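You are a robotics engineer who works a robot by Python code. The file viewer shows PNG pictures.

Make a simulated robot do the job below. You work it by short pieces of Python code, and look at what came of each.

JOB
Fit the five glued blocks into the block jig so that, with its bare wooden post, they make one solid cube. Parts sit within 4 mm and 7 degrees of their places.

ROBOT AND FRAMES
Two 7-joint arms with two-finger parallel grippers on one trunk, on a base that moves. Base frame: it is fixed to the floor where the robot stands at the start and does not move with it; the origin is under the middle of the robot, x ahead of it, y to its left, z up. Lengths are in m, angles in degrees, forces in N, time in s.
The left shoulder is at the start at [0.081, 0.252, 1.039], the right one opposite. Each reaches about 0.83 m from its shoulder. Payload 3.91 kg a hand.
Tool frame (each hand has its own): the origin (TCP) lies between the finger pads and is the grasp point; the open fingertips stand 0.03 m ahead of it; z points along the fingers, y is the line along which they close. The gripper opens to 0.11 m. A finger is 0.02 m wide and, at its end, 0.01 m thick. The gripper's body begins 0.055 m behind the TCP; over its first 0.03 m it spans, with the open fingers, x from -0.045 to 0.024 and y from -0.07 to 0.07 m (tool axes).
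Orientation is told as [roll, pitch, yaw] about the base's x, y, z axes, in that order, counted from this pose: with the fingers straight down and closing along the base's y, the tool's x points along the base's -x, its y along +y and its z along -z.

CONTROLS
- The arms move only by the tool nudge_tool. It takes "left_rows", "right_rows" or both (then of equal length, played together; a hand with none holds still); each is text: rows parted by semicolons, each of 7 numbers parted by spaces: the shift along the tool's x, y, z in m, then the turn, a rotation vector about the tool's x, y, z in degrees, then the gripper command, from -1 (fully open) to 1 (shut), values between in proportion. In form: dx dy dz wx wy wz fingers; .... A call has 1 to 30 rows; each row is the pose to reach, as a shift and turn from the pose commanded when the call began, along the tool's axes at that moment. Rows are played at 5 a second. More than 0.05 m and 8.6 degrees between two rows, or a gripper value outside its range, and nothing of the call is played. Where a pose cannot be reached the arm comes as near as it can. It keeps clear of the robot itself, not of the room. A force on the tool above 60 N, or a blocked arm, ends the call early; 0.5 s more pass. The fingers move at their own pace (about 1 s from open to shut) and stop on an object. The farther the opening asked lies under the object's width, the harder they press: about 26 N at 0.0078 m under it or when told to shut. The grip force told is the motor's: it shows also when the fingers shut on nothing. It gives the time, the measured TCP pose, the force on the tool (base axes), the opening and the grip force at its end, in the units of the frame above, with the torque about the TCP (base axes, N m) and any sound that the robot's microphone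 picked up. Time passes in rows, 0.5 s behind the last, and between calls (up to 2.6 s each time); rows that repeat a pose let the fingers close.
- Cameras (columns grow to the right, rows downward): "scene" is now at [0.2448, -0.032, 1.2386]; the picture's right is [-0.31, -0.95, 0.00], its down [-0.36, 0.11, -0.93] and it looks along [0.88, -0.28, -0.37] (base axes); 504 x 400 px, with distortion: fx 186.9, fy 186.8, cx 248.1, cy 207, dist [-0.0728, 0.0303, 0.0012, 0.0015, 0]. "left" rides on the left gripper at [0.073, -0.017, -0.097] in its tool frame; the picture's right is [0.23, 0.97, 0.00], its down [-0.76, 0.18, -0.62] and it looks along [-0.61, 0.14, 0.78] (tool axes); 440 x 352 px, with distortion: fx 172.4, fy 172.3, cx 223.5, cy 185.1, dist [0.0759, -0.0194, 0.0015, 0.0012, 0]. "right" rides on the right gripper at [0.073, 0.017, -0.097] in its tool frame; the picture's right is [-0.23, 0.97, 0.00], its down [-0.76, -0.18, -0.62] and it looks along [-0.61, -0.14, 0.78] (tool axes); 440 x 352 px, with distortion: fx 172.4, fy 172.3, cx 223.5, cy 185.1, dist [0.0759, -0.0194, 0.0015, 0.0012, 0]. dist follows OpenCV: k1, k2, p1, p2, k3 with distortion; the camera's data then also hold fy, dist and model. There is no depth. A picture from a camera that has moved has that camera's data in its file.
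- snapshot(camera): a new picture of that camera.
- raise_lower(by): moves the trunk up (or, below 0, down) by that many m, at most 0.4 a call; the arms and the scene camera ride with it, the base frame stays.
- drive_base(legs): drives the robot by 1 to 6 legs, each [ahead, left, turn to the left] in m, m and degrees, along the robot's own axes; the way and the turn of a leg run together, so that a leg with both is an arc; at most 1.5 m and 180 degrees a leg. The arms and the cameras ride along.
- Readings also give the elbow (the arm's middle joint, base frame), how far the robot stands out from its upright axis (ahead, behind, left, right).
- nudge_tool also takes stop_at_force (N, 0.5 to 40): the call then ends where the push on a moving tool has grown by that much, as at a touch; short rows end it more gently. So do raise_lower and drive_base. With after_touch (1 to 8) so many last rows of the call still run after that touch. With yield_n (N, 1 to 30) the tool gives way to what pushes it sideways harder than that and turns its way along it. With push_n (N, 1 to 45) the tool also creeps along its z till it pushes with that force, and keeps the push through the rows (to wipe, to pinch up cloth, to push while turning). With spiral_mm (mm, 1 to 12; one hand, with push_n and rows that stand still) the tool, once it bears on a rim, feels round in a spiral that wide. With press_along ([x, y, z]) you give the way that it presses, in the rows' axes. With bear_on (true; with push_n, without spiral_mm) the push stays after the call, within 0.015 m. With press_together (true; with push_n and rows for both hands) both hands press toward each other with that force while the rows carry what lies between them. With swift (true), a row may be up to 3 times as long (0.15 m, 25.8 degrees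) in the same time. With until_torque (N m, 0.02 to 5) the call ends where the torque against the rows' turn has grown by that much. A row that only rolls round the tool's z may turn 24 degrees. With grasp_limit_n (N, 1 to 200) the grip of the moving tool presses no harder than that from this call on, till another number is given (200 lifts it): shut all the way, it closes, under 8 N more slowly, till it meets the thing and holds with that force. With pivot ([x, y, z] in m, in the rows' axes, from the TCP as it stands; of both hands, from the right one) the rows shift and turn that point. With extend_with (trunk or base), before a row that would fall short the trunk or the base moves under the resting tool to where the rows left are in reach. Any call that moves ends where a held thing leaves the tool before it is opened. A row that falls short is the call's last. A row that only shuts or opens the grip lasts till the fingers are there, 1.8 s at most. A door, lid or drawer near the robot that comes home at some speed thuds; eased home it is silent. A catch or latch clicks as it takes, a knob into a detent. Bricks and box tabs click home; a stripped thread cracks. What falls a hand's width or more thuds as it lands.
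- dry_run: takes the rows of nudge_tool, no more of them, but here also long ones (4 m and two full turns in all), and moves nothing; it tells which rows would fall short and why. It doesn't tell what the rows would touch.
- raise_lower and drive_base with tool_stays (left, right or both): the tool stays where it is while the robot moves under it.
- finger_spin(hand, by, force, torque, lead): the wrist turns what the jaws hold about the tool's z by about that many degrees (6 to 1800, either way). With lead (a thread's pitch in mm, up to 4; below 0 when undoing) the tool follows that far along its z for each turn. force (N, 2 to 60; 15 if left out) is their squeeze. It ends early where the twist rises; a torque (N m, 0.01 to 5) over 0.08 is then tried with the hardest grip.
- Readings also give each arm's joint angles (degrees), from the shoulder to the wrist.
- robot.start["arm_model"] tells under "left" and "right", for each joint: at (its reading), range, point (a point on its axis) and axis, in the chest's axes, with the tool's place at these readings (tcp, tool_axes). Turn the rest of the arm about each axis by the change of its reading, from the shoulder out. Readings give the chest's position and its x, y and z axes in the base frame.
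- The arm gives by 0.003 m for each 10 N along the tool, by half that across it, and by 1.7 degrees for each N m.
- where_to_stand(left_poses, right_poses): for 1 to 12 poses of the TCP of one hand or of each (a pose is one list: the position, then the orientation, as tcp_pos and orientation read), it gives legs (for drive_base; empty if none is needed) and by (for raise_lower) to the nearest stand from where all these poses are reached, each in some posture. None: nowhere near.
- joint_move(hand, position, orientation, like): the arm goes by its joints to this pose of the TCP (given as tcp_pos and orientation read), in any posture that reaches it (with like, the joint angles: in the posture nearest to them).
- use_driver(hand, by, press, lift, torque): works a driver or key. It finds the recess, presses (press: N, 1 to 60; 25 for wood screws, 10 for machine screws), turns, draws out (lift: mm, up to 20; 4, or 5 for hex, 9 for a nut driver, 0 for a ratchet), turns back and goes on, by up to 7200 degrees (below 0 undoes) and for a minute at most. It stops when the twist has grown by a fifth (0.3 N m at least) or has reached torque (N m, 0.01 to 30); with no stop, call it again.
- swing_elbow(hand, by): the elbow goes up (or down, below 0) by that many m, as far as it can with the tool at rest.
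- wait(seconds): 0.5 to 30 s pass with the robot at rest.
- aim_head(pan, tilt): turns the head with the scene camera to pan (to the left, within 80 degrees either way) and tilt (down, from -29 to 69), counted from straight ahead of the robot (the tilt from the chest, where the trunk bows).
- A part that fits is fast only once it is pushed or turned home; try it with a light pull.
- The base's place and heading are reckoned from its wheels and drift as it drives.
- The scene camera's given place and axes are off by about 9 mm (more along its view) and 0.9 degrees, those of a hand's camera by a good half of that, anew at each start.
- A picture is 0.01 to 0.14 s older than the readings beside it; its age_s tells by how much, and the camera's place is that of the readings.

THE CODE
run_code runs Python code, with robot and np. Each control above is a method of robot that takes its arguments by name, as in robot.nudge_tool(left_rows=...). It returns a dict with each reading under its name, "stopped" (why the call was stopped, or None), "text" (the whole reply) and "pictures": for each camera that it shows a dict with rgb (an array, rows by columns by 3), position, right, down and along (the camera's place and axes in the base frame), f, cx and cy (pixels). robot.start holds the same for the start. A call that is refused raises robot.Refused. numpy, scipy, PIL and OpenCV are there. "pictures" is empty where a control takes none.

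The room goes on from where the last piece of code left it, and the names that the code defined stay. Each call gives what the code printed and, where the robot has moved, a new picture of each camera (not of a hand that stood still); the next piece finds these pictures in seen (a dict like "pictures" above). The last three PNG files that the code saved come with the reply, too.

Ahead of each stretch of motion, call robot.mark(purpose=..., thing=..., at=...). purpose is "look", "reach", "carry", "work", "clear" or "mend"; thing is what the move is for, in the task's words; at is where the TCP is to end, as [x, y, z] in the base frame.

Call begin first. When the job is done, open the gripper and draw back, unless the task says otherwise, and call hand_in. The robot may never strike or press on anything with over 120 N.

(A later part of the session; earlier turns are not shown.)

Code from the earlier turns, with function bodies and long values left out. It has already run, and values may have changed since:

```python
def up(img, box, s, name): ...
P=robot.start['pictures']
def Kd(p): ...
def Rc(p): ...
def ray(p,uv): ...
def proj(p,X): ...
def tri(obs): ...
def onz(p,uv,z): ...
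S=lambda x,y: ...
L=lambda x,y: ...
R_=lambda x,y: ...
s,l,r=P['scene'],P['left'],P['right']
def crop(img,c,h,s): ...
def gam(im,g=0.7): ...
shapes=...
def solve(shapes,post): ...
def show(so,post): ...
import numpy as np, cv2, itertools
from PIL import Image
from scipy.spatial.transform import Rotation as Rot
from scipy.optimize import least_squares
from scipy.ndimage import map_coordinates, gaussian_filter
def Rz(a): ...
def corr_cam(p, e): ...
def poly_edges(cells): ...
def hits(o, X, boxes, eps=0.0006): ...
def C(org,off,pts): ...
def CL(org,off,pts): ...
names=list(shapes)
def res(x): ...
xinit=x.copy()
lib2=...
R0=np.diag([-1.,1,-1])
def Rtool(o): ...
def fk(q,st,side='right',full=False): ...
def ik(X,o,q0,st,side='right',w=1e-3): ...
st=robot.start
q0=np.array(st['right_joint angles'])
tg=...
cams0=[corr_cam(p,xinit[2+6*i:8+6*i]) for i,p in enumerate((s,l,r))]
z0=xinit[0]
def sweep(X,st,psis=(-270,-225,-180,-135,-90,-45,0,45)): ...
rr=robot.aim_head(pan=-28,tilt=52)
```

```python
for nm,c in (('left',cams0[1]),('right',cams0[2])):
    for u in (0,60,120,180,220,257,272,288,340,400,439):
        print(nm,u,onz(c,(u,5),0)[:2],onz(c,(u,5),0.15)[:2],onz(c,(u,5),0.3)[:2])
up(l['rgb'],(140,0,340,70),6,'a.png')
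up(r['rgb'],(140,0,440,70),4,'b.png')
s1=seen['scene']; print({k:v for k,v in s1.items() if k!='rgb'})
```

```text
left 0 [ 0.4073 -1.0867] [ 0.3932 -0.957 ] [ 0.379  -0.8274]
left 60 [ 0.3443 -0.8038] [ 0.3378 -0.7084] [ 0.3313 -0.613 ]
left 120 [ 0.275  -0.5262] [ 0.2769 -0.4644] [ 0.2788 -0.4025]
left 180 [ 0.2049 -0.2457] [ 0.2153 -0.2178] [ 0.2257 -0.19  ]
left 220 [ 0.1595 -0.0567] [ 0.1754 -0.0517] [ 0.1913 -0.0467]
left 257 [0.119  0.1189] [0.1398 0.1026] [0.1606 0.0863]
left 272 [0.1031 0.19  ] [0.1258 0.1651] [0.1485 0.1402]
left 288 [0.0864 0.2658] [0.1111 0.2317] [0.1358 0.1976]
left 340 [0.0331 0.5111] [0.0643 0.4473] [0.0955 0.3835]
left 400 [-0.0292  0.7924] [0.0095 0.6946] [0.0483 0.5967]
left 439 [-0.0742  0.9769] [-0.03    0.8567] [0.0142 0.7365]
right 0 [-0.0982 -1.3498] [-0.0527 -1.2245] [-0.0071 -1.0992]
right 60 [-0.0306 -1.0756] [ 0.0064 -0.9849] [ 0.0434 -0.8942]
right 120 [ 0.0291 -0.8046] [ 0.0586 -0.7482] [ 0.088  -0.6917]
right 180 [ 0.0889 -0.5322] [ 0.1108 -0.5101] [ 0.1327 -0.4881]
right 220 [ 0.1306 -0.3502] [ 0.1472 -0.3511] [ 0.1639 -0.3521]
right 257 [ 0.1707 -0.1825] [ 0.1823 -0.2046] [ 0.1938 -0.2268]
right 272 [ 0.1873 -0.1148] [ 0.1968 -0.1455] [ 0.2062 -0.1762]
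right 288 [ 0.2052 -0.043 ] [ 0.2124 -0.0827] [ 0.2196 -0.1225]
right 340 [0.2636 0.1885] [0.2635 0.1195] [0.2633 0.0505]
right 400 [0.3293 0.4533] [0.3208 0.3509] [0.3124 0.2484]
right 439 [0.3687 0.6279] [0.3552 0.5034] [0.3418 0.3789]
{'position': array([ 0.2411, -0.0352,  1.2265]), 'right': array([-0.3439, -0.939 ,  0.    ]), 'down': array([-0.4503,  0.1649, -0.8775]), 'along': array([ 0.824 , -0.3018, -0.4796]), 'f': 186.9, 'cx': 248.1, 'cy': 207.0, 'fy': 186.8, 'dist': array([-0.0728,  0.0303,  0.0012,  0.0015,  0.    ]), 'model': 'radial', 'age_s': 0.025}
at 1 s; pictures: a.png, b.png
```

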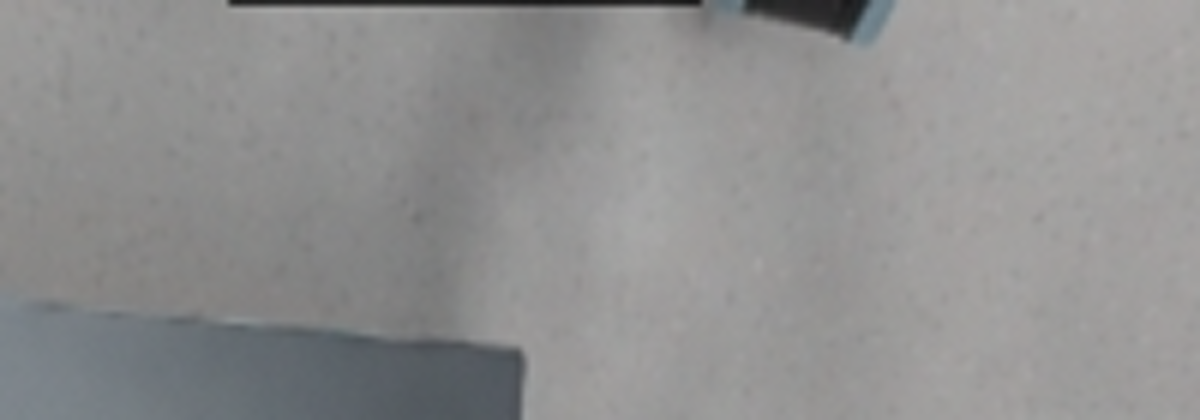

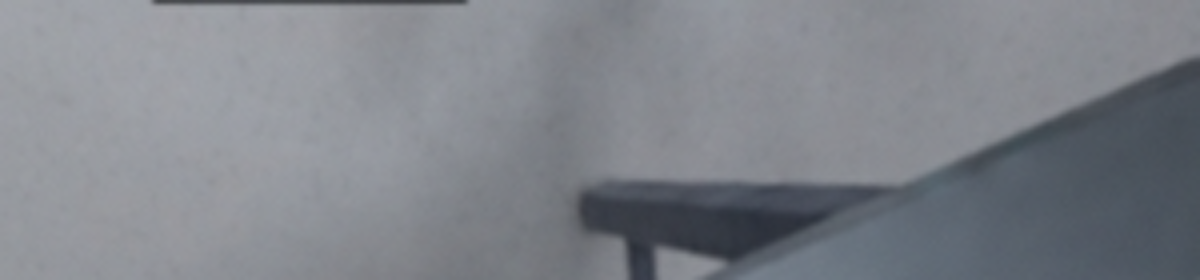

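```python
def fake(h):
    return {'chest position':Rz(h)@np.array(st['chest position']),'chest axes':(Rz(h)@np.array(st['chest axes']).T).T}
seq=[('blue',-14),('jig',-171),('red',-176),('jig',-81),('yellow',-81),('jig',-171),('green',-103),('jig',-261),('white',-196),('jig',-261)]
for h in (20,25,30):
    print(h);q=q0.copy();f_=fake(h)
    for n,ps in seq:
        qq=np.array([30,100,35,100,-55,85,-135-(ps-h)])
        q,e=ik(np.array(tg[n]),[0,0,ps],qq,f_,w=1e-2);print('  ',n,ps,np.round(q),round(e,1),np.round(fk(q,f_,full=True)[2][3],2))
```

```text
20
   blue -14 [  -4.   63.   56.  116. -103.  113. -142.] 0.0 [ 0.21 -0.52  0.93]
   jig -171 [  9. 105.  20. 121. -80.  79.  47.] 0.0 [ 0.33 -0.49  1.12]
   red -176 [-24. 133.  33.  74. -58.  67.  25.] 0.0 [ 0.44 -0.36  1.14]
   jig -81 [ 10. 105.  20. 121. -80.  79. -43.] 0.0 [ 0.33 -0.49  1.12]
   yellow -81 [-39. 147.  63.  86. -74.  75. -32.] 0.0 [ 0.48 -0.26  1.11]
   jig -171 [  9. 105.  20. 121. -80.  79.  47.] 0.0 [ 0.33 -0.49  1.12]
   green -103 [-11. 136.  39. 123. -70.  62.   3.] 0.0 [ 0.42 -0.35  1.2 ]
   jig -261 [  9. 105.  20. 121. -80.  79. 137.] 0.0 [ 0.33 -0.49  1.12]
   white -196 [ -7. 112.  21.  79. -69.  73.  33.] 0.0 [ 0.37 -0.46  1.12]
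   jig -261 [  9. 105.  20. 121. -80.  79. 137.] 0.0 [ 0.33 -0.49  1.12]
25
   blue -14 [ -11.   57.   67.  117. -104.  115. -145.] 0.0 [ 0.21 -0.5   0.92]
   jig -171 [ 13.  83.  29. 124. -91. 100.  48.] 0.0 [ 0.34 -0.49  1.01]
   red -176 [-18. 124.  28.  80. -63.  68.  28.] 0.0 [ 0.45 -0.37  1.14]
   jig -81 [ 13.  83.  29. 124. -91. 100. -42.] 0.0 [ 0.33 -0.49  1.01]
   yellow -81 [-24. 147.  40.  92. -61.  62. -35.] 0.0 [ 0.48 -0.24  1.17]
   jig -171 [ 13.  83.  29. 124. -91. 100.  48.] 0.0 [ 0.34 -0.49  1.01]
   green -103 [ -6. 128.  35. 128. -73.  64.   6.] 0.0 [ 0.43 -0.36  1.19]
   jig -261 [ 13.  83.  29. 124. -91. 100. 138.] 0.0 [ 0.34 -0.49  1.01]
   white -196 [ 11.  98.  14.  82. -81.  82.  35.] 0.0 [ 0.36 -0.47  1.08]
   jig -261 [ 13.  83.  29. 124. -91. 100. 138.] 0.0 [ 0.34 -0.49  1.01]
30
   blue -14 [ -19.   50.   77.  118. -104.  115. -149.] 0.0 [ 0.2  -0.49  0.92]
   jig -171 [  5.  71.  45. 127. -95. 111.  45.] 0.0 [ 0.34 -0.47  0.95]
   red -176 [ -9. 115.  23.  84. -69.  71.  30.] 0.0 [ 0.45 -0.38  1.13]
   jig -81 [  5.  71.  45. 127. -95. 111. -45.] 0.0 [ 0.34 -0.47  0.95]
   yellow -81 [-20. 139.  37.  98. -64.  62. -32.] 0.0 [ 0.49 -0.24  1.17]
   jig -171 [  5.  71.  45. 127. -95. 111.  45.] 0.0 [ 0.34 -0.47  0.95]
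   green -103 [  0. 119.  29. 132. -77.  69.   8.] 0.0 [ 0.44 -0.37  1.17]
   jig -261 [  5.  71.  45. 127. -95. 111. 135.] 0.0 [ 0.34 -0.47  0.95]
   white -196 [   7.   79.   39.   84. -101.  101.   33.] 0.0 [ 0.36 -0.46  0.99]
   jig -261 [  5.  71.  45. 127. -95. 111. 135.] 0.0 [ 0.34 -0.47  0.95]
at 1 s; pictures: none, as the robot has not moved
```

```python
robot.mark(purpose="reach",thing="blue block (turn the base so that the right arm reaches all blocks)",at=[0.44,-0.24,1.088])
rr=robot.drive_base(legs=[[0,0,20]])
print(rr['text']); st=rr
print(rr['pictures'].keys())
```

```text
time: 2.4
left_tcp_pos: [0.3444, 0.1242, 1.1446]
left_orientation: [-0.1, 0.0, 19.9]
left_force: [-0.7, -0.1, 0.5]
left_ft_torque: [-0.03, -0.01, -0.01]
left_grip_width: 0.11
left_grip_force: 0.0
left_joint angles: [148.4, 8.2, -63.9, 93.8, -60.7, 115.1, -81.9]
left_elbow: [0.2611, 0.3848, 1.1914]
right_tcp_pos: [0.44, -0.24, 1.0883]
right_orientation: [-0.1, 0.1, 19.9]
right_force: [-0.2, 0.1, 0.3]
right_ft_torque: [-0.03, 0.02, 0.0]
right_grip_width: 0.1099
right_grip_force: 0.0
right_joint angles: [30.1, 109.4, 39.9, 121.0, -53.1, 107.9, -135.3]
right_elbow: [0.2971, -0.4878, 1.1646]
trunk travel left (down, up): [-0.3, 0.214]
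robot x, y, heading: [-0.0024, -0.0007, 20.0]
stands out: [0.451, 0.315, 0.34, 0.636]
chest position: [0.0604, 0.0215, 1.0504]
chest axes: [[0.7831, 0.2829, -0.5538], [-0.34, 0.9404, -0.0004], [0.5207, 0.1886, 0.8326]]
head pan, tilt: [-20.1, 28.7]
dict_keys([])
at 2 s; pictures: scene, right, left
```

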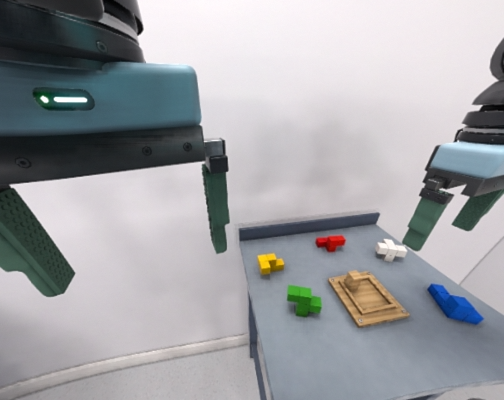

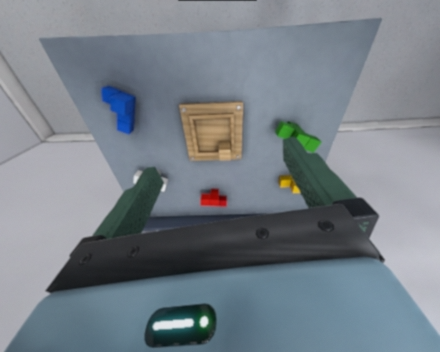

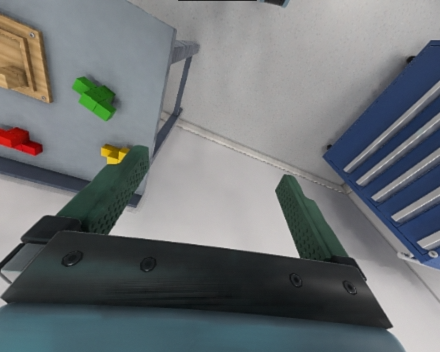

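```python
V1={k:dict(v) for k,v in seen.items()}
up(V1['right']['rgb'],(90,70,330,220),6,'a.png')
up(V1['left']['rgb'],(0,0,150,180),6,'b.png')
up(V1['scene']['rgb'],(245,220,495,340),6,'c.png')
```

```text
at 2 s; pictures: a.png, b.png, c.png
```

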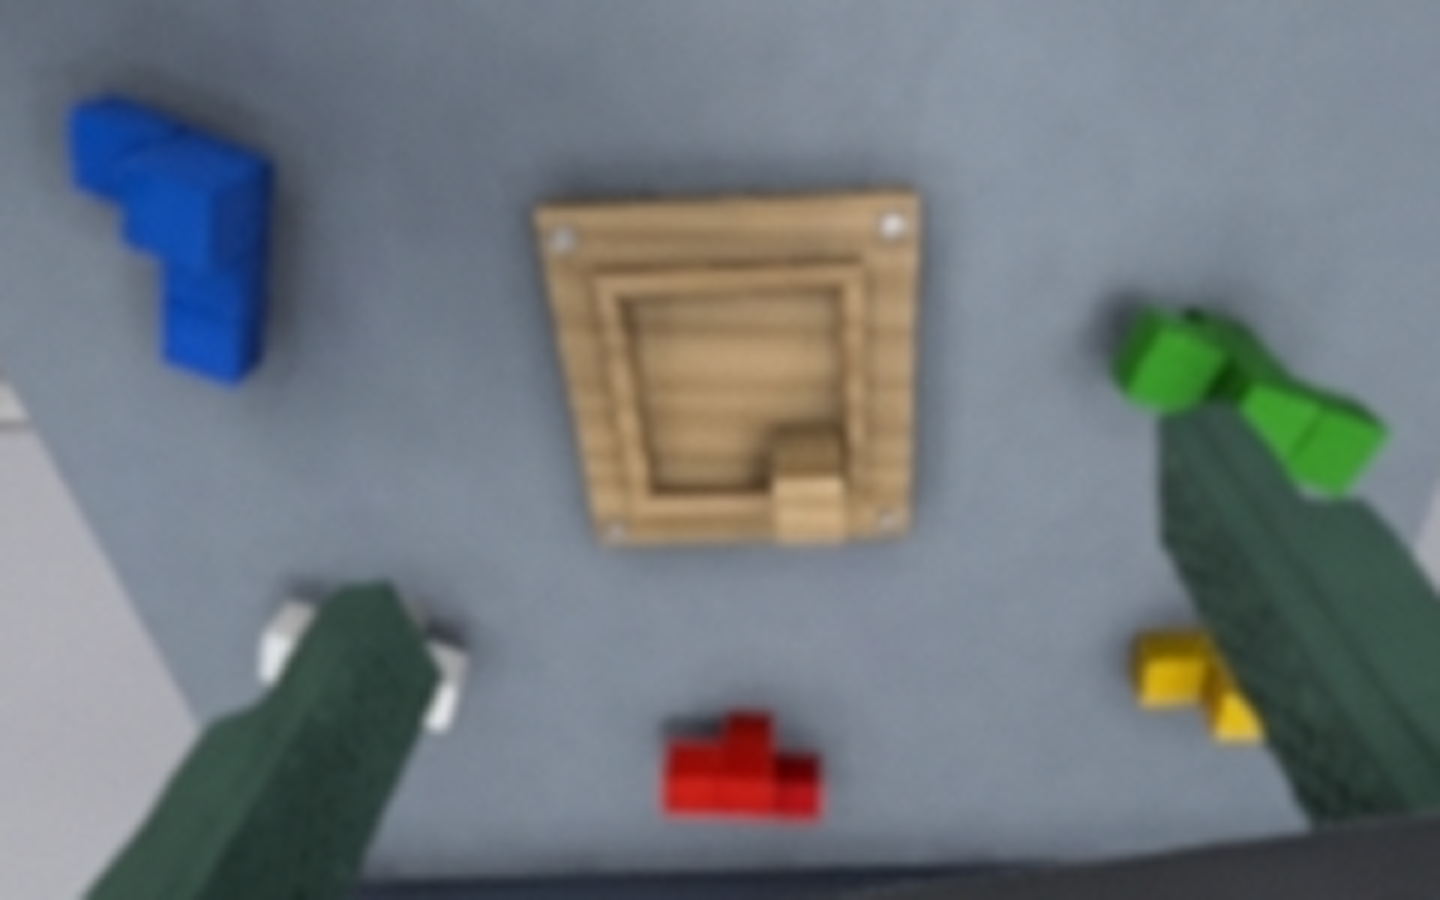

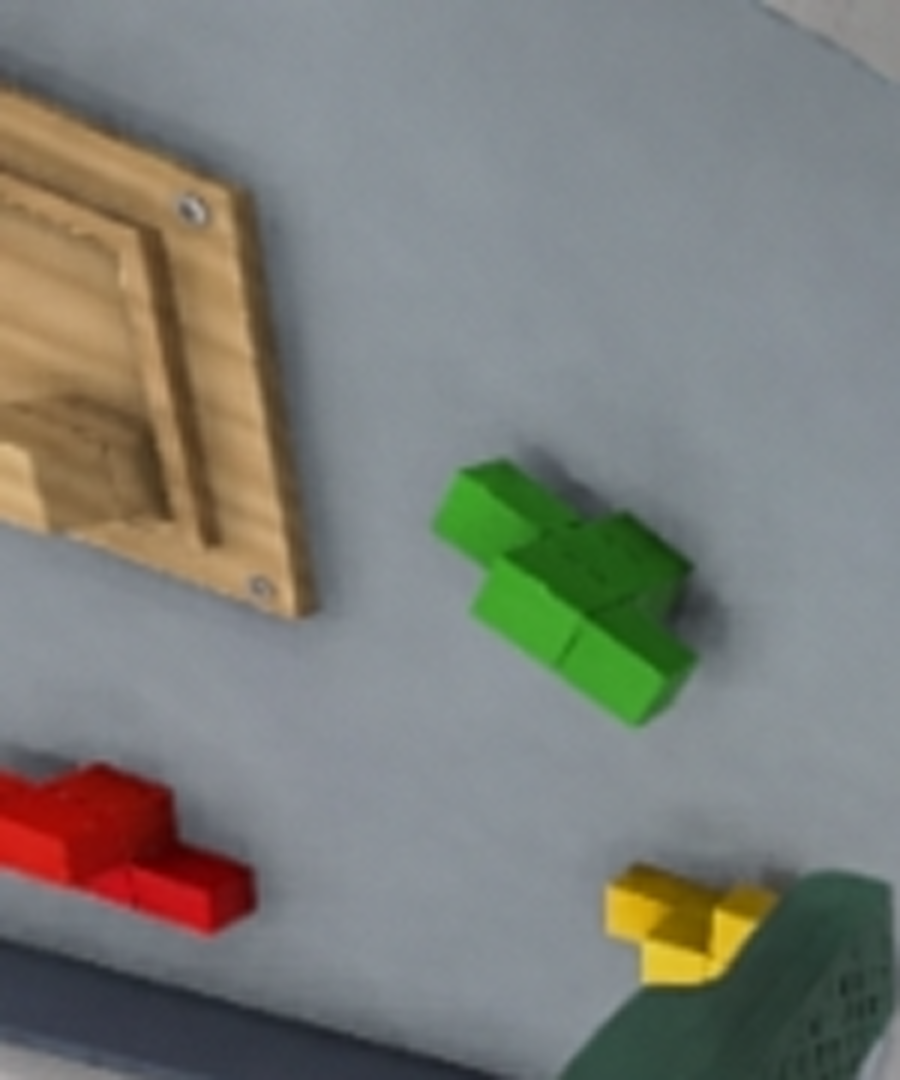

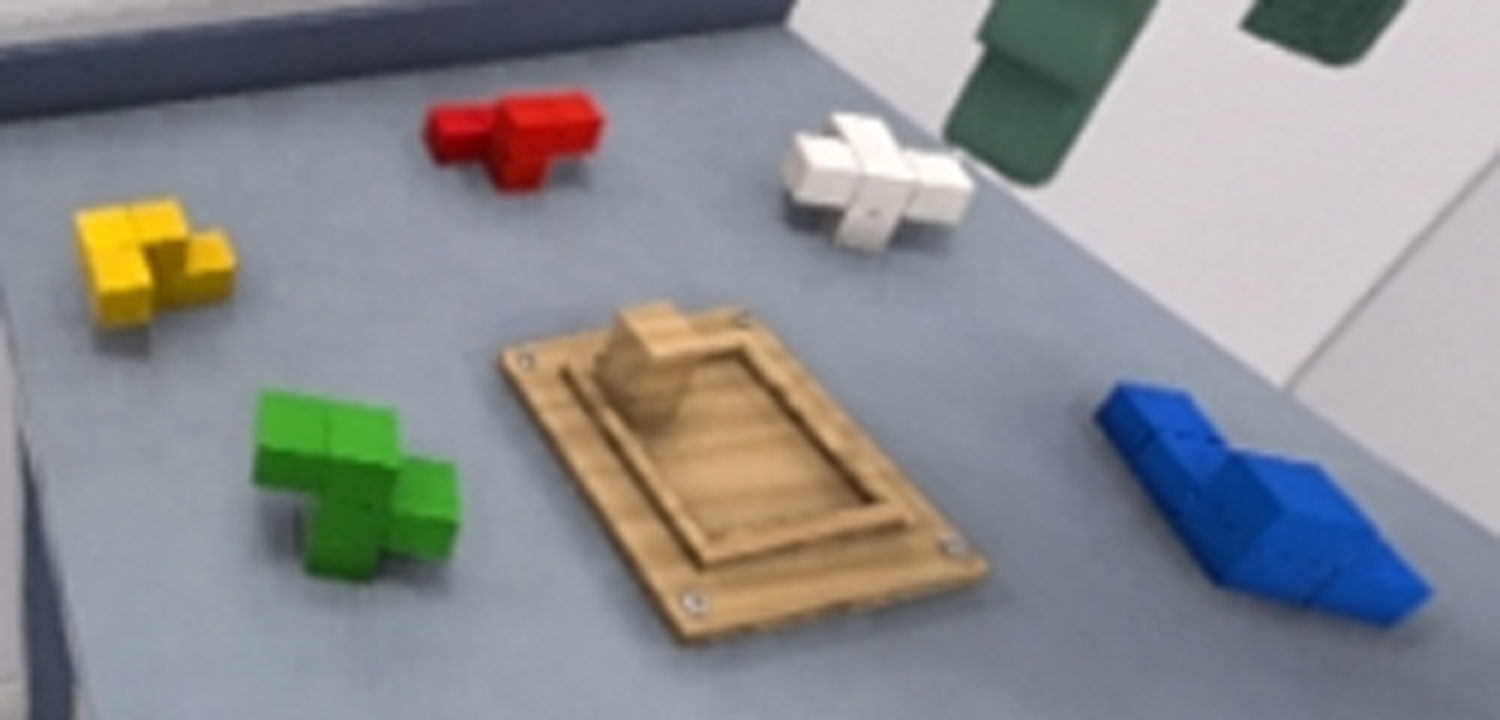

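```python
lib3=r'''
from scipy.spatial import cKDTree
PAR={};PRI={}
def addp(k,v,sig,mean=None):
    v=np.array(v,float).ravel();PAR[k]=v.copy();PRI[k]=(v.copy() if mean is None else np.array(mean,float),np.ones(len(v))*np.array(sig,float))
EDG={n:poly_edges(c) for n,c in shapes.items()}
def box_edges(lo,hi,which):
    E=[];c=[(lo[0],lo[1]),(hi[0],lo[1]),(hi[0],hi[1]),(lo[0],hi[1])]
    for i in range(4):
        a,b=c[i],c[(i+1)%4]
        if 't' in which:E.append(((*a,hi[2]),(*b,hi[2])))
        if 'b' in which:E.append(((*a,lo[2]),(*b,lo[2])))
        if 'v' in which:E.append(((*a,lo[2]),(*a,hi[2])))
    return E
def geom(n,P):
    s,g=P['size']
    if n=='jig':
        hp,tp,hi,ho,hr,gp,ph=P['jigdim'];px,py=P['postoff']
        plo=np.array([-1.5*s+gp/2+px,.5*s+gp/2+py,0]);phi=np.array([-.5*s-gp/2+px,1.5*s-gp/2+py,ph])
        E=box_edges((-hp,-hp,-tp),(hp,hp,0),'tb')+box_edges((-ho,-ho,0),(ho,ho,hr),'tb')+box_edges((-hi,-hi,0),(hi,hi,hr),'tb')+box_edges(plo,phi,'tbv')
        B=[((-hp,-hp,-tp),(hp,hp,0)),((-ho,-ho,-.002),(ho,-hi,hr)),((-ho,hi,-.002),(ho,ho,hr)),((-ho,-ho,-.002),(-hi,ho,hr)),((hi,-ho,-.002),(ho,ho,hr)),(plo-[0,0,.002],phi)]
        return np.array(E,float),[(np.array(a,float),np.array(b,float)) for a,b in B]
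    E=np.array([(p0*s+o*g/2,p1*s+o*g/2) for p0,p1,o,k in EDG[n]])-[0,0,g/2]
    B=[];cs=shapes[n]
    for c in cs:
        c=np.array(c);lo=(c-[.5,.5,0])*s+g/2-[0,0,g/2];hi=lo+s-g
        B.append((lo,hi))
        for ax in range(3):
            d=c.copy();d[ax]+=1
            if tuple(d) in cs:
                h2=hi.copy();h2[ax]+=s;B.append((lo,h2))
    return E,B
def vtool(v,P):
    d=P[v['key']];R=Rot.from_rotvec(d[3:]).as_matrix()
    return R@v['Rt'],v['X']+d[:3]
def vcam(v,P):
    p=v['pic'];d=P[v['key']];R=Rot.from_rotvec(d[3:]).as_matrix()
    q=dict(p);q['position']=v['X']+d[:3]+R@(np.array(p['position'])-v['X'])
    for k in('right','down','along'):q[k]=R@p[k]
    if v.get('pre'):
        o=P['odo'];R=Rz(o[2]);q['position']=R@q['position']+[o[0],o[1],0]
        for k in('right','down','along'):q[k]=R@q[k]
    return corr_cam(q,P['cam_'+v['cam']])
def opose(k,v,P):
    p=P[k]
    if k=='jig': return Rz(p[2]),np.array([p[0],p[1],P['z0'][0]+P['jigdim'][1]])
    if k.endswith('_t'): return Rz(p[2]),np.array([p[0],p[1],P['z0'][0]])
    if '_j' in k:
        R,t=opose('jig',v,P);return R@Rot.from_euler('xyz',p[3:],degrees=True).as_matrix(),t+R@p[:3]
    if '_h' in k:
        R,t=vtool(v,P);R=R@R0;return R@Rot.from_euler('xyz',p[3:],degrees=True).as_matrix(),t+R@p[:3]
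def oname(k): return k.split('_')[0]
def hand_boxes(R,t,w):
    B=[((-.05,-.11,-.2),(.028,.11,-.050))]
    for sg in(-1,1):
        for x,y0,y1,z0_,z1 in((.012,-.001,.013,-.06,.032),(.016,-.001,.024,-.06,.008),(.018,-.004,.032,-.06,-.035)):
            a,b=sorted((sg*(w/2+y0),sg*(w/2+y1)));B.append(((-x,a,z0_),(x,b,z1)))
    return [(R,t,np.array(a)-.0006,np.array(b)+.0006) for a,b in B]
VIEWS=[]
def addview(cam,pic,rd,objs,pre=False,wt=1.):
    side='right' if cam!='left' else 'left'
    v=dict(cam=cam,pic=dict(pic),objs=list(objs),pre=pre,key='v%d'%len(VIEWS),X=np.array(rd[side+'_tcp_pos']),Rt=Rtool(rd[side+'_orientation']),wt=wt,
      hands=[(Rtool(rd[h+'_orientation']),np.array(rd[h+'_tcp_pos']),rd[h+'_grip_width']) for h in('left','right')])
    v['Xr']=v['X'].copy();v['Rr']=v['Rt'].copy()
    if cam=='scene': v['X']=np.array(pic['position'])
    else:
        # tool pose from the camera's own data (finer than the rounded angles)
        Rm,tm=MOUNT[cam];v['Rt']=Rc(pic)@Rm.T;v['X']=np.array(pic['position'])-v['Rt']@tm
    addp(v['key'],np.zeros(6),[.0003]*3+[.0012]*3)
    v['im']=pic['rgb'].astype(np.float32);VIEWS.append(v);return v
def samples(v,P,step=2.):
    cam=vcam(v,P);o=cam['position'];boxes=[];G={}
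    for k in v['objs']:
        E,B=geom(oname(k),P);R,t=opose(k,v,P);G[k]=(E,R,t);boxes+=[(R,t,a,b) for a,b in B]
    hb=sum([hand_boxes(*h) for h in v['hands']],[])
    out=[];H,W=v['im'].shape[:2]
    for k,(E,R,t) in G.items():
        A=E[:,0]@R.T+t;B=E[:,1]@R.T+t
        ca=(A-o)@Rc(cam);cb=(B-o)@Rc(cam)
        ok=(ca[:,2]>.02)&(cb[:,2]>.02)&(np.hypot(ca[:,0],ca[:,1])<1.9*ca[:,2])&(np.hypot(cb[:,0],cb[:,1])<1.9*cb[:,2])
        Lp=np.linalg.norm(proj(cam,A)-proj(cam,B),axis=1);ei=[];tt=[]
        for i in np.where(ok)[0]:
            m=max(1,int(Lp[i]/step));ei+=[i]*m;tt+=list((np.arange(m)+.5)/m)
        if not ei: continue
        ei=np.array(ei);tt=np.array(tt);X=A[ei]+(B-A)[ei]*tt[:,None]
        uv=proj(cam,X);T=proj(cam,X+(B-A)[ei]*.01)-uv;T/=np.linalg.norm(T,axis=1)[:,None]+1e-12
        vis=~hits(o,X,boxes,.0002)&~hits(o,X,hb,0)&(uv[:,0]>4)&(uv[:,0]<W-5)&(uv[:,1]>6)&(uv[:,1]<H-5)
        out.append(dict(k=k,ei=ei[vis],t=tt[vis],uv=uv[vis],T=T[vis]))
    return out
def measure(v,P,rad=2.,clear=2.8,ming=4.):
    Sx=samples(v,P);v['meas']=[]
    if not Sx:return
    dense=samples(v,P,.7);alluv=np.vstack([d['uv'] for d in dense])
    if len(alluv)==0:return
    tree=cKDTree(alluv)
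    ds=np.arange(-rad-1.5,rad+1.51,.25)
    for d in Sx:
        if len(d['uv'])==0 or d['k'] in v.get('skip',()):continue
        uv,T=d['uv'],d['T'];N=np.stack([-T[:,1],T[:,0]],1)
        keep=np.ones(len(uv),bool)
        for i,nb in enumerate(tree.query_ball_point(uv,clear+.5)):
            q=alluv[nb]-uv[i];dn=abs(q@N[i]);dt=abs(q@T[i])
            if np.any((dn>.7)&(dn<clear)&(dt<1.3)):keep[i]=False
        prof=0
        for a in(-.8,0,.8):
            pts=uv[:,None]+N[:,None]*ds[None,:,None]+T[:,None]*a
            prof=prof+np.stack([map_coordinates(v['im'][...,c],[pts[...,1],pts[...,0]],order=3,mode='nearest') if False else cv2.remap(v['im'][...,c],pts[...,0].astype(np.float32),pts[...,1].astype(np.float32),cv2.INTER_CUBIC) for c in range(3)],-1)/3
        from scipy.ndimage import gaussian_filter1d
        g=np.linalg.norm(gaussian_filter1d(prof,2.2,axis=1,order=1,mode='nearest'),axis=2)*4
        loc=np.zeros_like(g,bool);loc[:,1:-1]=(g[:,1:-1]>=g[:,:-2])&(g[:,1:-1]>g[:,2:]);loc&=abs(ds)<=rad
        sc=np.where(loc,g*np.exp(-.5*(ds/rad)**2),0);j=sc.argmax(1);j=np.clip(j,1,len(ds)-2);i=np.arange(len(j))
        a,b,c=g[i,j-1],g[i,j],g[i,j+1];off=ds[j]+.25*.5*(a-c)/(a-2*b+c-1e-9)
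        keep&=(sc.max(1)>0)&(b>ming)
        if keep.sum():
            sig=np.sqrt(.3**2+(3.5/b[keep])**2)/v['wt']
            v['meas'].append(dict(k=d['k'],ei=d['ei'][keep],t=d['t'][keep],N=N[keep],uv=(uv+N*off[:,None])[keep],sig=sig))
def vres(v,P,raw=False,GC=None):
    cam=vcam(v,P);out=[]
    for m in v['meas']:
        n=oname(m['k']);E=GC[n] if GC else geom(n,P)[0];R,t=opose(m['k'],v,P)
        X=(E[m['ei'],0]*(1-m['t'][:,None])+E[m['ei'],1]*m['t'][:,None])@R.T+t
        e=((proj(cam,X)-m['uv'])*m['N']).sum(1);out.append(e if raw else e/m['sig'])
    return np.concatenate(out) if out else np.zeros(0)
EXTRA=[]
def allgeom(P): return {n:geom(n,P)[0] for n in list(shapes)+['jig']}
def adjust(views,free=None,iters=3):
    keys=[k for k in PAR if (free is None or k in free) and (k[0]!='v' or any(v['key']==k for v in views))]
    idx={};n=0
    for k in keys: idx[k]=np.arange(n,n+len(PAR[k]));n+=len(PAR[k])
    h=1e-6
    for it in range(iters):
        Hm=np.zeros((n,n));b=np.zeros(n);GC=allgeom(PAR);GD={}
        for k in('size','jigdim','postoff'):
            if k in idx:
                for j in range(len(PAR[k])):
                    P=dict(PAR);P[k]=PAR[k].copy();P[k][j]+=h;GD[k,j]=allgeom(P)
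        for k in keys:
            mu,sg=PRI[k];Hm[idx[k],idx[k]]+=1/sg**2;b[idx[k]]+=(PAR[k]-mu)/sg**2
        def acc(f,ks,robust):
            r=f(PAR,GC)
            if len(r)==0:return
            J=[];ii=[]
            for k in ks:
                if k not in idx:continue
                for j in range(len(PAR[k])):
                    P=dict(PAR);P[k]=PAR[k].copy();P[k][j]+=h;J.append((f(P,GD.get((k,j),GC))-r)/h);ii.append(idx[k][j])
            if not J:return
            J=np.array(J).T;w=1/(1+(r/1.5)**2) if robust else np.ones(len(r))
            Hm[np.ix_(ii,ii)]+=J.T@(J*w[:,None]);b[ii]+=J.T@(w*r)
        for v in views:
            ks=list(dict.fromkeys([v['key'],'cam_'+v['cam'],'size','z0','jigdim','postoff','jig']+(['odo'] if v['pre'] else [])+[m['k'] for m in v['meas']]))
            acc(lambda P,G:vres(v,P,GC=G),ks,True)
        for f,ks in EXTRA: acc(lambda P,G:f(P),ks,False)
        dx=-np.linalg.solve(Hm,b)
        for k in keys:PAR[k]=PAR[k]+dx[idx[k]]
    Cv=np.sqrt(np.diag(np.linalg.inv(Hm)));return {k:Cv[idx[k]] for k in keys}
def overlay(v,name,box=None,s=4,meas=True):
    H,W=v['im'].shape[:2];x0,y0,x1,y1=box or(0,0,W,H)
    im=cv2.resize(gam(v['pic']['rgb'],.8)[y0:y1,x0:x1],None,fx=s,fy=s,interpolation=cv2.INTER_CUBIC)
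    for d in samples(v,PAR,1.):
        for u in d['uv']: cv2.circle(im,(int(round((u[0]-x0+.5)*s-.5)),int(round((u[1]-y0+.5)*s-.5))),1,(255,0,255),-1)
    if name: Image.fromarray(im).save(name)
    return im
def report(views):
    for v in views:
        e=vres(v,PAR,True);print(v['key'],v['cam'],len(e),'mad %.2f'%(1.48*np.median(abs(e)) if len(e) else 0),np.round(PAR[v['key']][:3]*1000,2),np.round(np.degrees(PAR[v['key']][3:]),2))
'''
exec(lib3)
# nominal mounts from readings
MOUNT={}
for cam in('left','right'):
    for rd,pic in((robot.start,P[cam]),(st,V1[cam])):
        Rt=Rtool(rd[cam+'_orientation']);print(cam,Rt.T@(pic['position']-np.array(rd[cam+'_tcp_pos'])),(Rt.T@Rc(pic)).T.ravel())
for k in range(3):
    sn=robot.snapshot(camera='right'); p=sn['pictures']['right']; print(p['position'],p['along'],sn.get('right_tcp_pos'),sn.get('right_orientation'), sn.get('time'))
print(sn['text'])
```

```text
left [ 0.0735 -0.0173 -0.0979] [ 0.2275  0.9738 -0.0006 -0.7616  0.1775 -0.6233 -0.6068  0.1422  0.782 ]
left [ 0.0718 -0.0165 -0.0972] [ 0.2263  0.974   0.0009 -0.7614  0.1775 -0.6235 -0.6075  0.1404  0.7818]
right [ 0.0726  0.0183 -0.097 ] [-0.227   0.9739  0.0012 -0.7622 -0.1768 -0.6227 -0.6063 -0.1423  0.7824]
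right [ 0.0733  0.0167 -0.0959] [-0.2281  0.9736 -0.     -0.7611 -0.1783 -0.6236 -0.6072 -0.1422  0.7817]
[ 0.3655 -0.249   1.1843] [ 0.6185  0.0712 -0.7825] None None None
[ 0.3655 -0.249   1.1843] [ 0.6185  0.0712 -0.7825] None None None
[ 0.3655 -0.249   1.1843] [ 0.6185  0.0712 -0.7825] None None None
taken
at 2 s; pictures: none, as the robot has not moved
```

```python
def mk(sg):
    M=np.array([[-sg*.2275,.9738,0],[-.7616,-sg*.1775,-.6233],[-.6070,-sg*.1418,.7820]]).T
    u,_,vt=np.linalg.svd(M);return u@vt,np.array([.073,sg*.017,-.097])
MOUNT={'right':mk(1),'left':mk(-1)}
def addview(cam,pic,rd,objs,pre=False,wt=1.):
    side='right' if cam!='left' else 'left'
    v=dict(cam=cam,pic=dict(pic),objs=list(objs),pre=pre,key='v%d'%len(VIEWS),wt=wt,rd={k:x for k,x in rd.items() if k!='pictures'},
      hands=[(Rtool(rd[h+'_orientation']),np.array(rd[h+'_tcp_pos']),rd[h+'_grip_width']) for h in('left','right')])
    Xr=np.array(rd[side+'_tcp_pos']);Rr=Rtool(rd[side+'_orientation'])
    if cam=='scene': v['X']=np.array(pic['position']);v['Rt']=np.eye(3)
    else:
        Rm,tm=MOUNT[cam];Rq=Rc(pic)@Rm.T
        v['Rt']=Rot.from_matrix([Rq,Rr]).mean().as_matrix();Xq=np.array(pic['position'])-v['Rt']@tm
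        v['X']=(Xq+Xr)/2;v['Xq']=Xq;v['Xr']=Xr;v['Rq']=Rq;v['Rr']=Rr
        M=v['Rt']@Rm;v['pic'].update(position=v['X']+v['Rt']@tm,right=M[:,0],down=M[:,1],along=M[:,2])
    addp(v['key'],np.zeros(6),[.0004]*3+[.0012]*3)
    v['im']=pic['rgb'].astype(np.float32);VIEWS.append(v);return v
PAR.clear();PRI.clear();VIEWS.clear()
addp('cam_scene',xinit[2:8],[.005,.005,.008]+[.009]*3,np.zeros(6))
addp('cam_left',xinit[8:14],[.003,.003,.004]+[.005]*3,np.zeros(6))
addp('cam_right',xinit[14:20],[.003,.003,.004]+[.005]*3,np.zeros(6))
addp('odo',[0,0,0],[.003,.003,.5]);addp('z0',[xinit[0]],.02);addp('size',[.025,.0005],[.002,.0006])
addp('jigdim',[.066,.011,.0385,.046,.008,.0005,.05],[.005,.004,.003,.003,.004,.001,.003]);addp('postoff',[0,0],.0005)
addp('jig',xinit[35:38],[.02,.02,5])
for i,n in enumerate(names): addp(n+'_t',xinit[20+3*i:23+3*i],[.02,.02,10])
ALL=['jig']+[n+'_t' for n in names]
for cam in('scene','left','right'): addview(cam,P[cam],robot.start,ALL,True)
addview('scene',s1,robot.start,ALL,True)
for cam in('scene','left','right'): addview(cam,V1[cam],st,ALL)
a=overlay(VIEWS[6],'a.png',(90,70,330,220),6);a=overlay(VIEWS[5],'b.png',(0,0,150,180),6);a=overlay(VIEWS[4],'c.png',(245,220,495,340),6)
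```

```text
at 2 s; pictures: a.png, b.png, c.png
```

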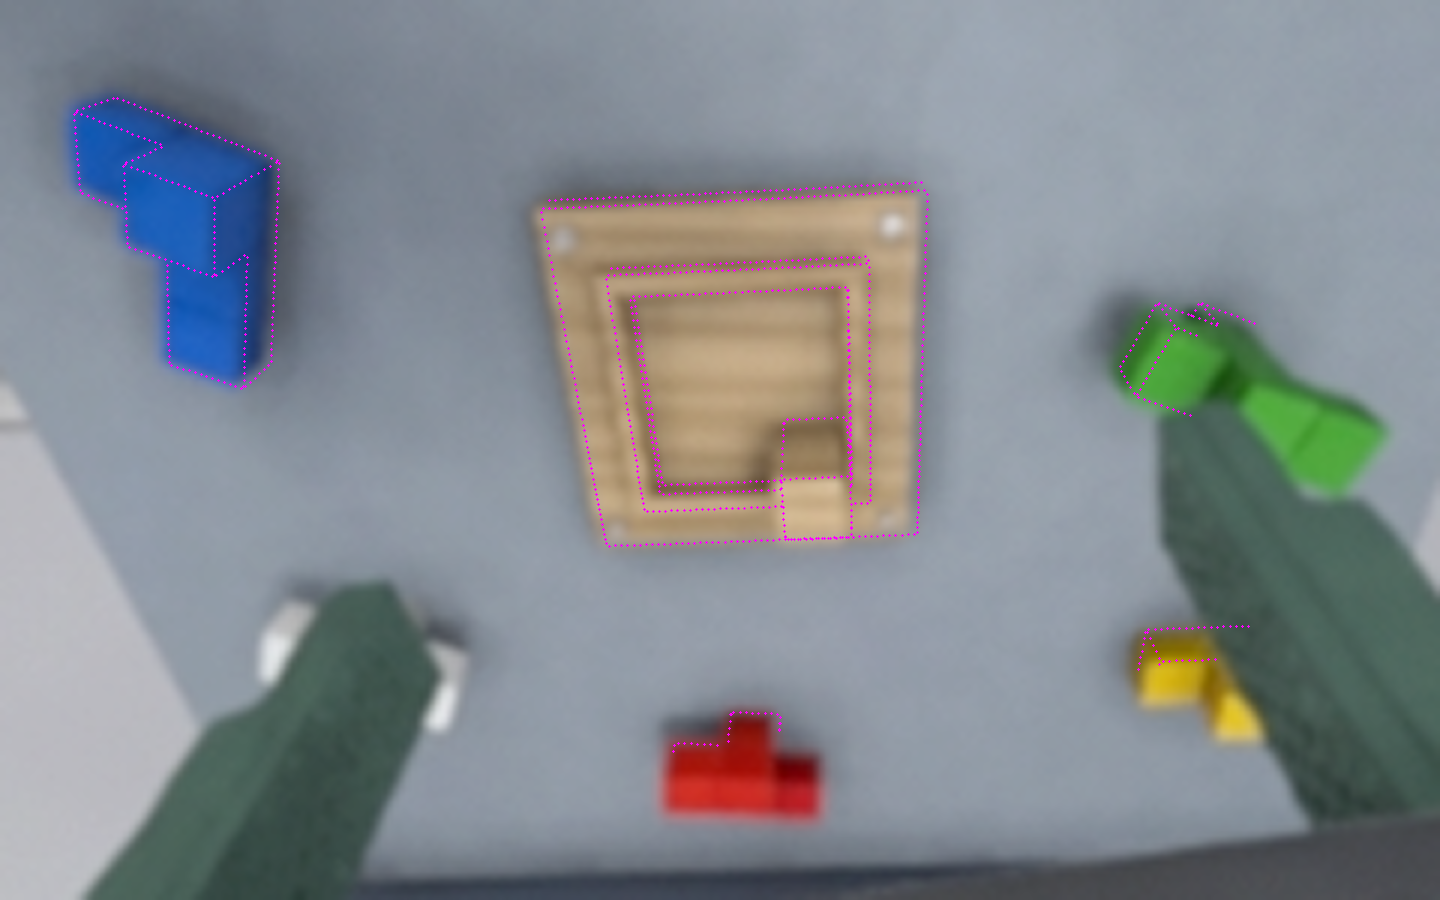

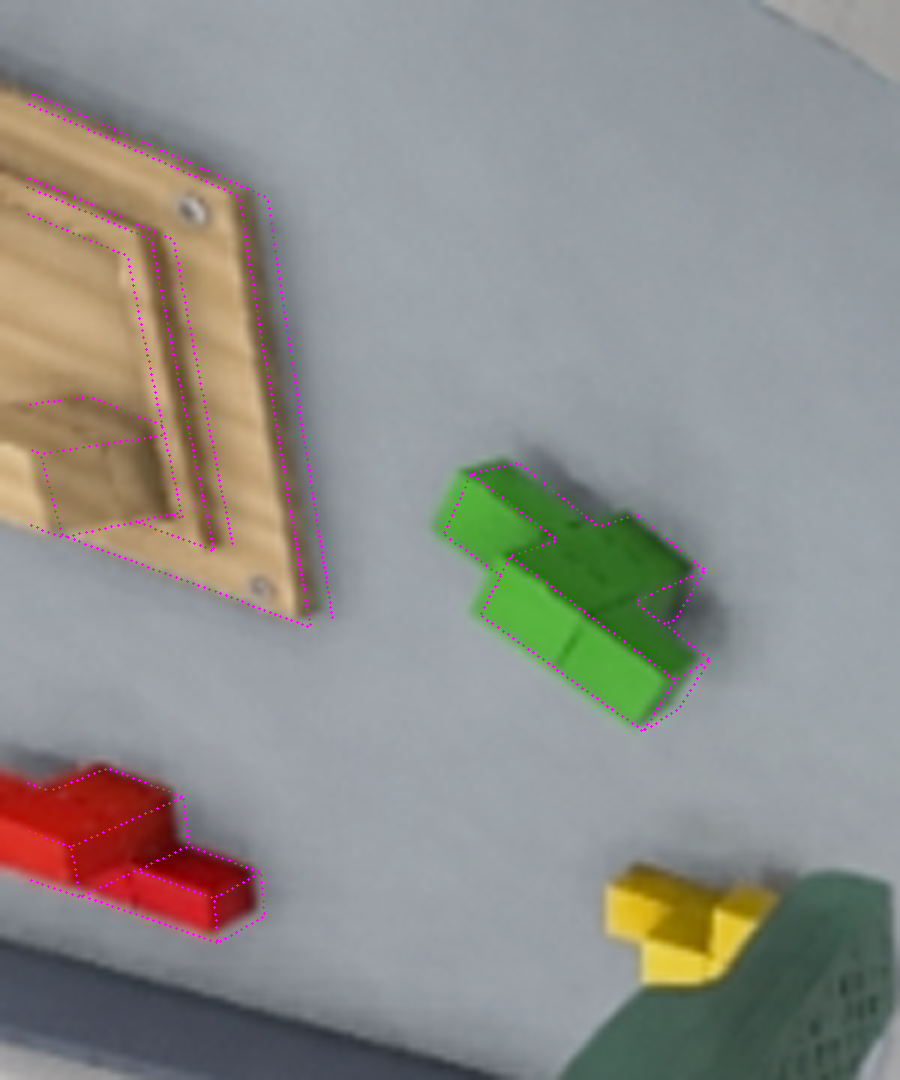

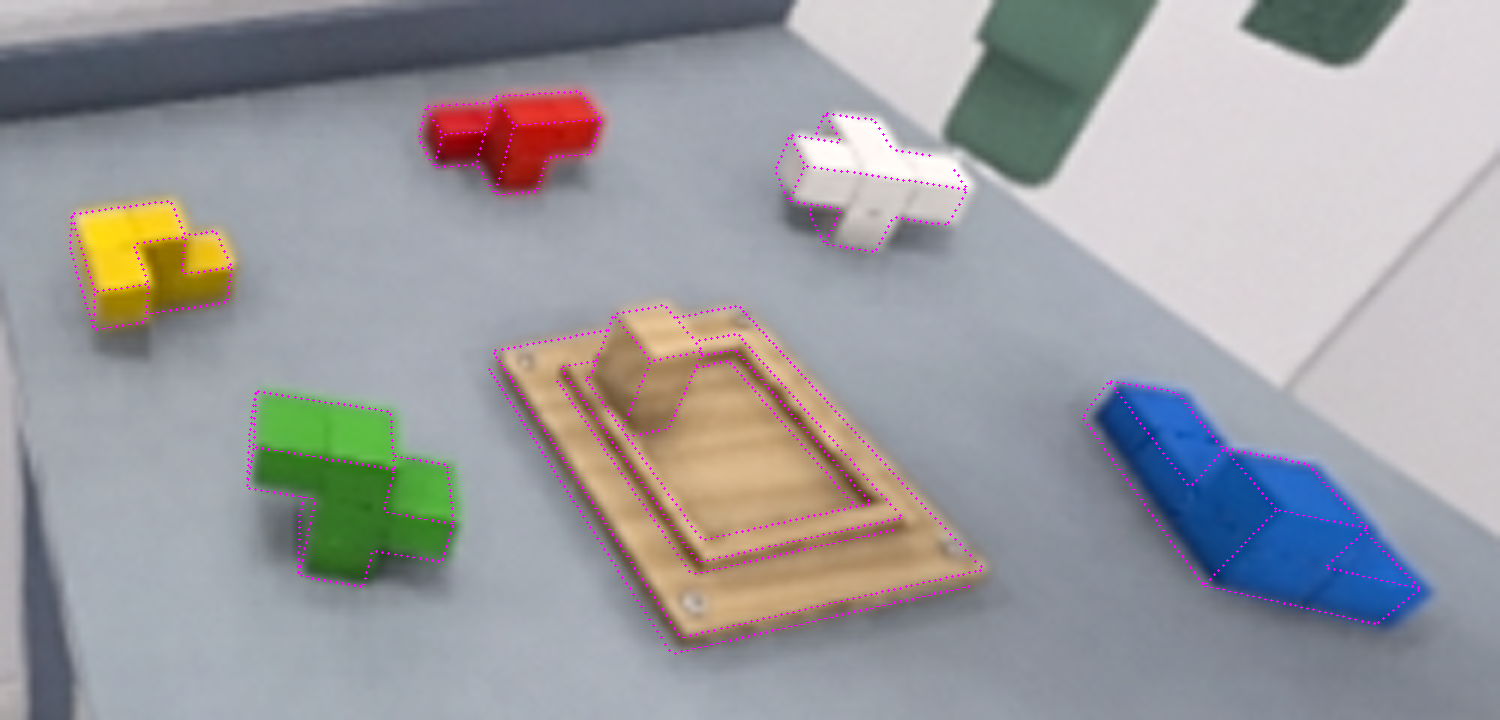

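```python
def hand_boxes(R,t,w):
    B=[((-.046,-.11,-.2),(.025,.11,-.054))]
    for sg in(-1,1):
        for x,y0,y1,z0_,z1 in((.0105,-.0005,.011,-.06,.031),(.0125,-.0005,.020,-.06,.003),(.014,-.002,.028,-.06,-.04)):
            a,b=sorted((sg*(w/2+y0),sg*(w/2+y1)));B.append(((-x,a,z0_),(x,b,z1)))
    return [(R,t,np.array(a)-.0006,np.array(b)+.0006) for a,b in B]
import time
def run(views,rads=(2.5,1.5,1.2),free=None,clear=2.8):
    for rad in rads:
        for v in views: measure(v,PAR,rad,clear)
        sd=adjust(views,free,2)
    return sd
def pp(sd,keys=None):
    for k in sd:
        if k[0]!='v' and (keys is None or k in keys): print(k,np.round(PAR[k],5).tolist(),'+-',np.round(sd[k],4).tolist())
t=time.time();sd=run(VIEWS,(3,2,1.5,1.2),clear=2.0);print(time.time()-t);pp(sd);report(VIEWS)
a=overlay(VIEWS[6],'a.png',(90,70,330,220),6);a=overlay(VIEWS[5],'b.png',(0,0,150,180),6);a=overlay(VIEWS[4],'c.png',(245,220,495,340),6)
```

```text
5.480170965194702
cam_scene [0.00733, -0.00032, -0.00084, -0.01319, 0.00413, 0.01503] +- [0.0022, 0.002, 0.0023, 0.0013, 0.0029, 0.0017]
cam_left [0.00343, -0.0044, 0.00192, -0.00253, 0.00526, 0.00401] +- [0.0022, 0.0019, 0.0024, 0.0014, 0.0023, 0.0026]
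cam_right [0.00136, 0.00556, -0.00109, 0.00172, -0.00368, -0.00148] +- [0.0025, 0.0019, 0.0025, 0.0017, 0.0023, 0.0026]
odo [0.00047, 0.00025, -0.27303] +- [0.0009, 0.0012, 0.0577]
z0 [0.79087] +- [0.0045]
size [0.02548, 0.00131] +- [0.0002, 0.0001]
jigdim [0.06607, 0.0111, 0.04025, 0.04679, 0.00904, 0.00052, 0.0512] +- [0.0006, 0.0002, 0.0004, 0.0004, 0.0001, 0.0002, 0.0005]
postoff [-0.00016, 0.00011] +- [0.0002, 0.0002]
jig [0.52827, -0.25474, -80.79637] +- [0.003, 0.0026, 0.1868]
yellow_t [0.62896, 9e-05, -80.701] +- [0.0037, 0.0022, 0.3101]
white_t [0.6607, -0.40445, -106.00872] +- [0.0041, 0.0037, 0.4129]
red_t [0.70932, -0.23652, -87.01336] +- [0.0043, 0.0027, 0.4071]
green_t [0.49634, -0.08264, -102.92088] +- [0.0027, 0.002, 0.2267]
blue_t [0.48138, -0.43415, -105.05037] +- [0.0029, 0.0038, 0.2174]
v0 scene 340 mad 0.14 [-0.06  0.03 -0.04] [ 0.01  0.02 -0.01]
v1 left 332 mad 0.18 [ 0.12 -0.01 -0.08] [-0.02  0.03 -0.02]
v2 right 264 mad 0.18 [ 0.02 -0.16  0.02] [-0.05  0.    0.04]
v3 scene 278 mad 0.15 [-0.07  0.15  0.28] [-0.01  0.01 -0.01]
v4 scene 451 mad 0.13 [ 0.19 -0.17 -0.25] [ 0.02 -0.01  0.01]
v5 left 343 mad 0.15 [-0.19 -0.    0.02] [ 0.05 -0.02  0.02]
v6 right 301 mad 0.23 [-0.01  0.17  0.06] [ 0.03  0.02 -0.04]
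at 2 s; pictures: a.png, b.png, c.png
```

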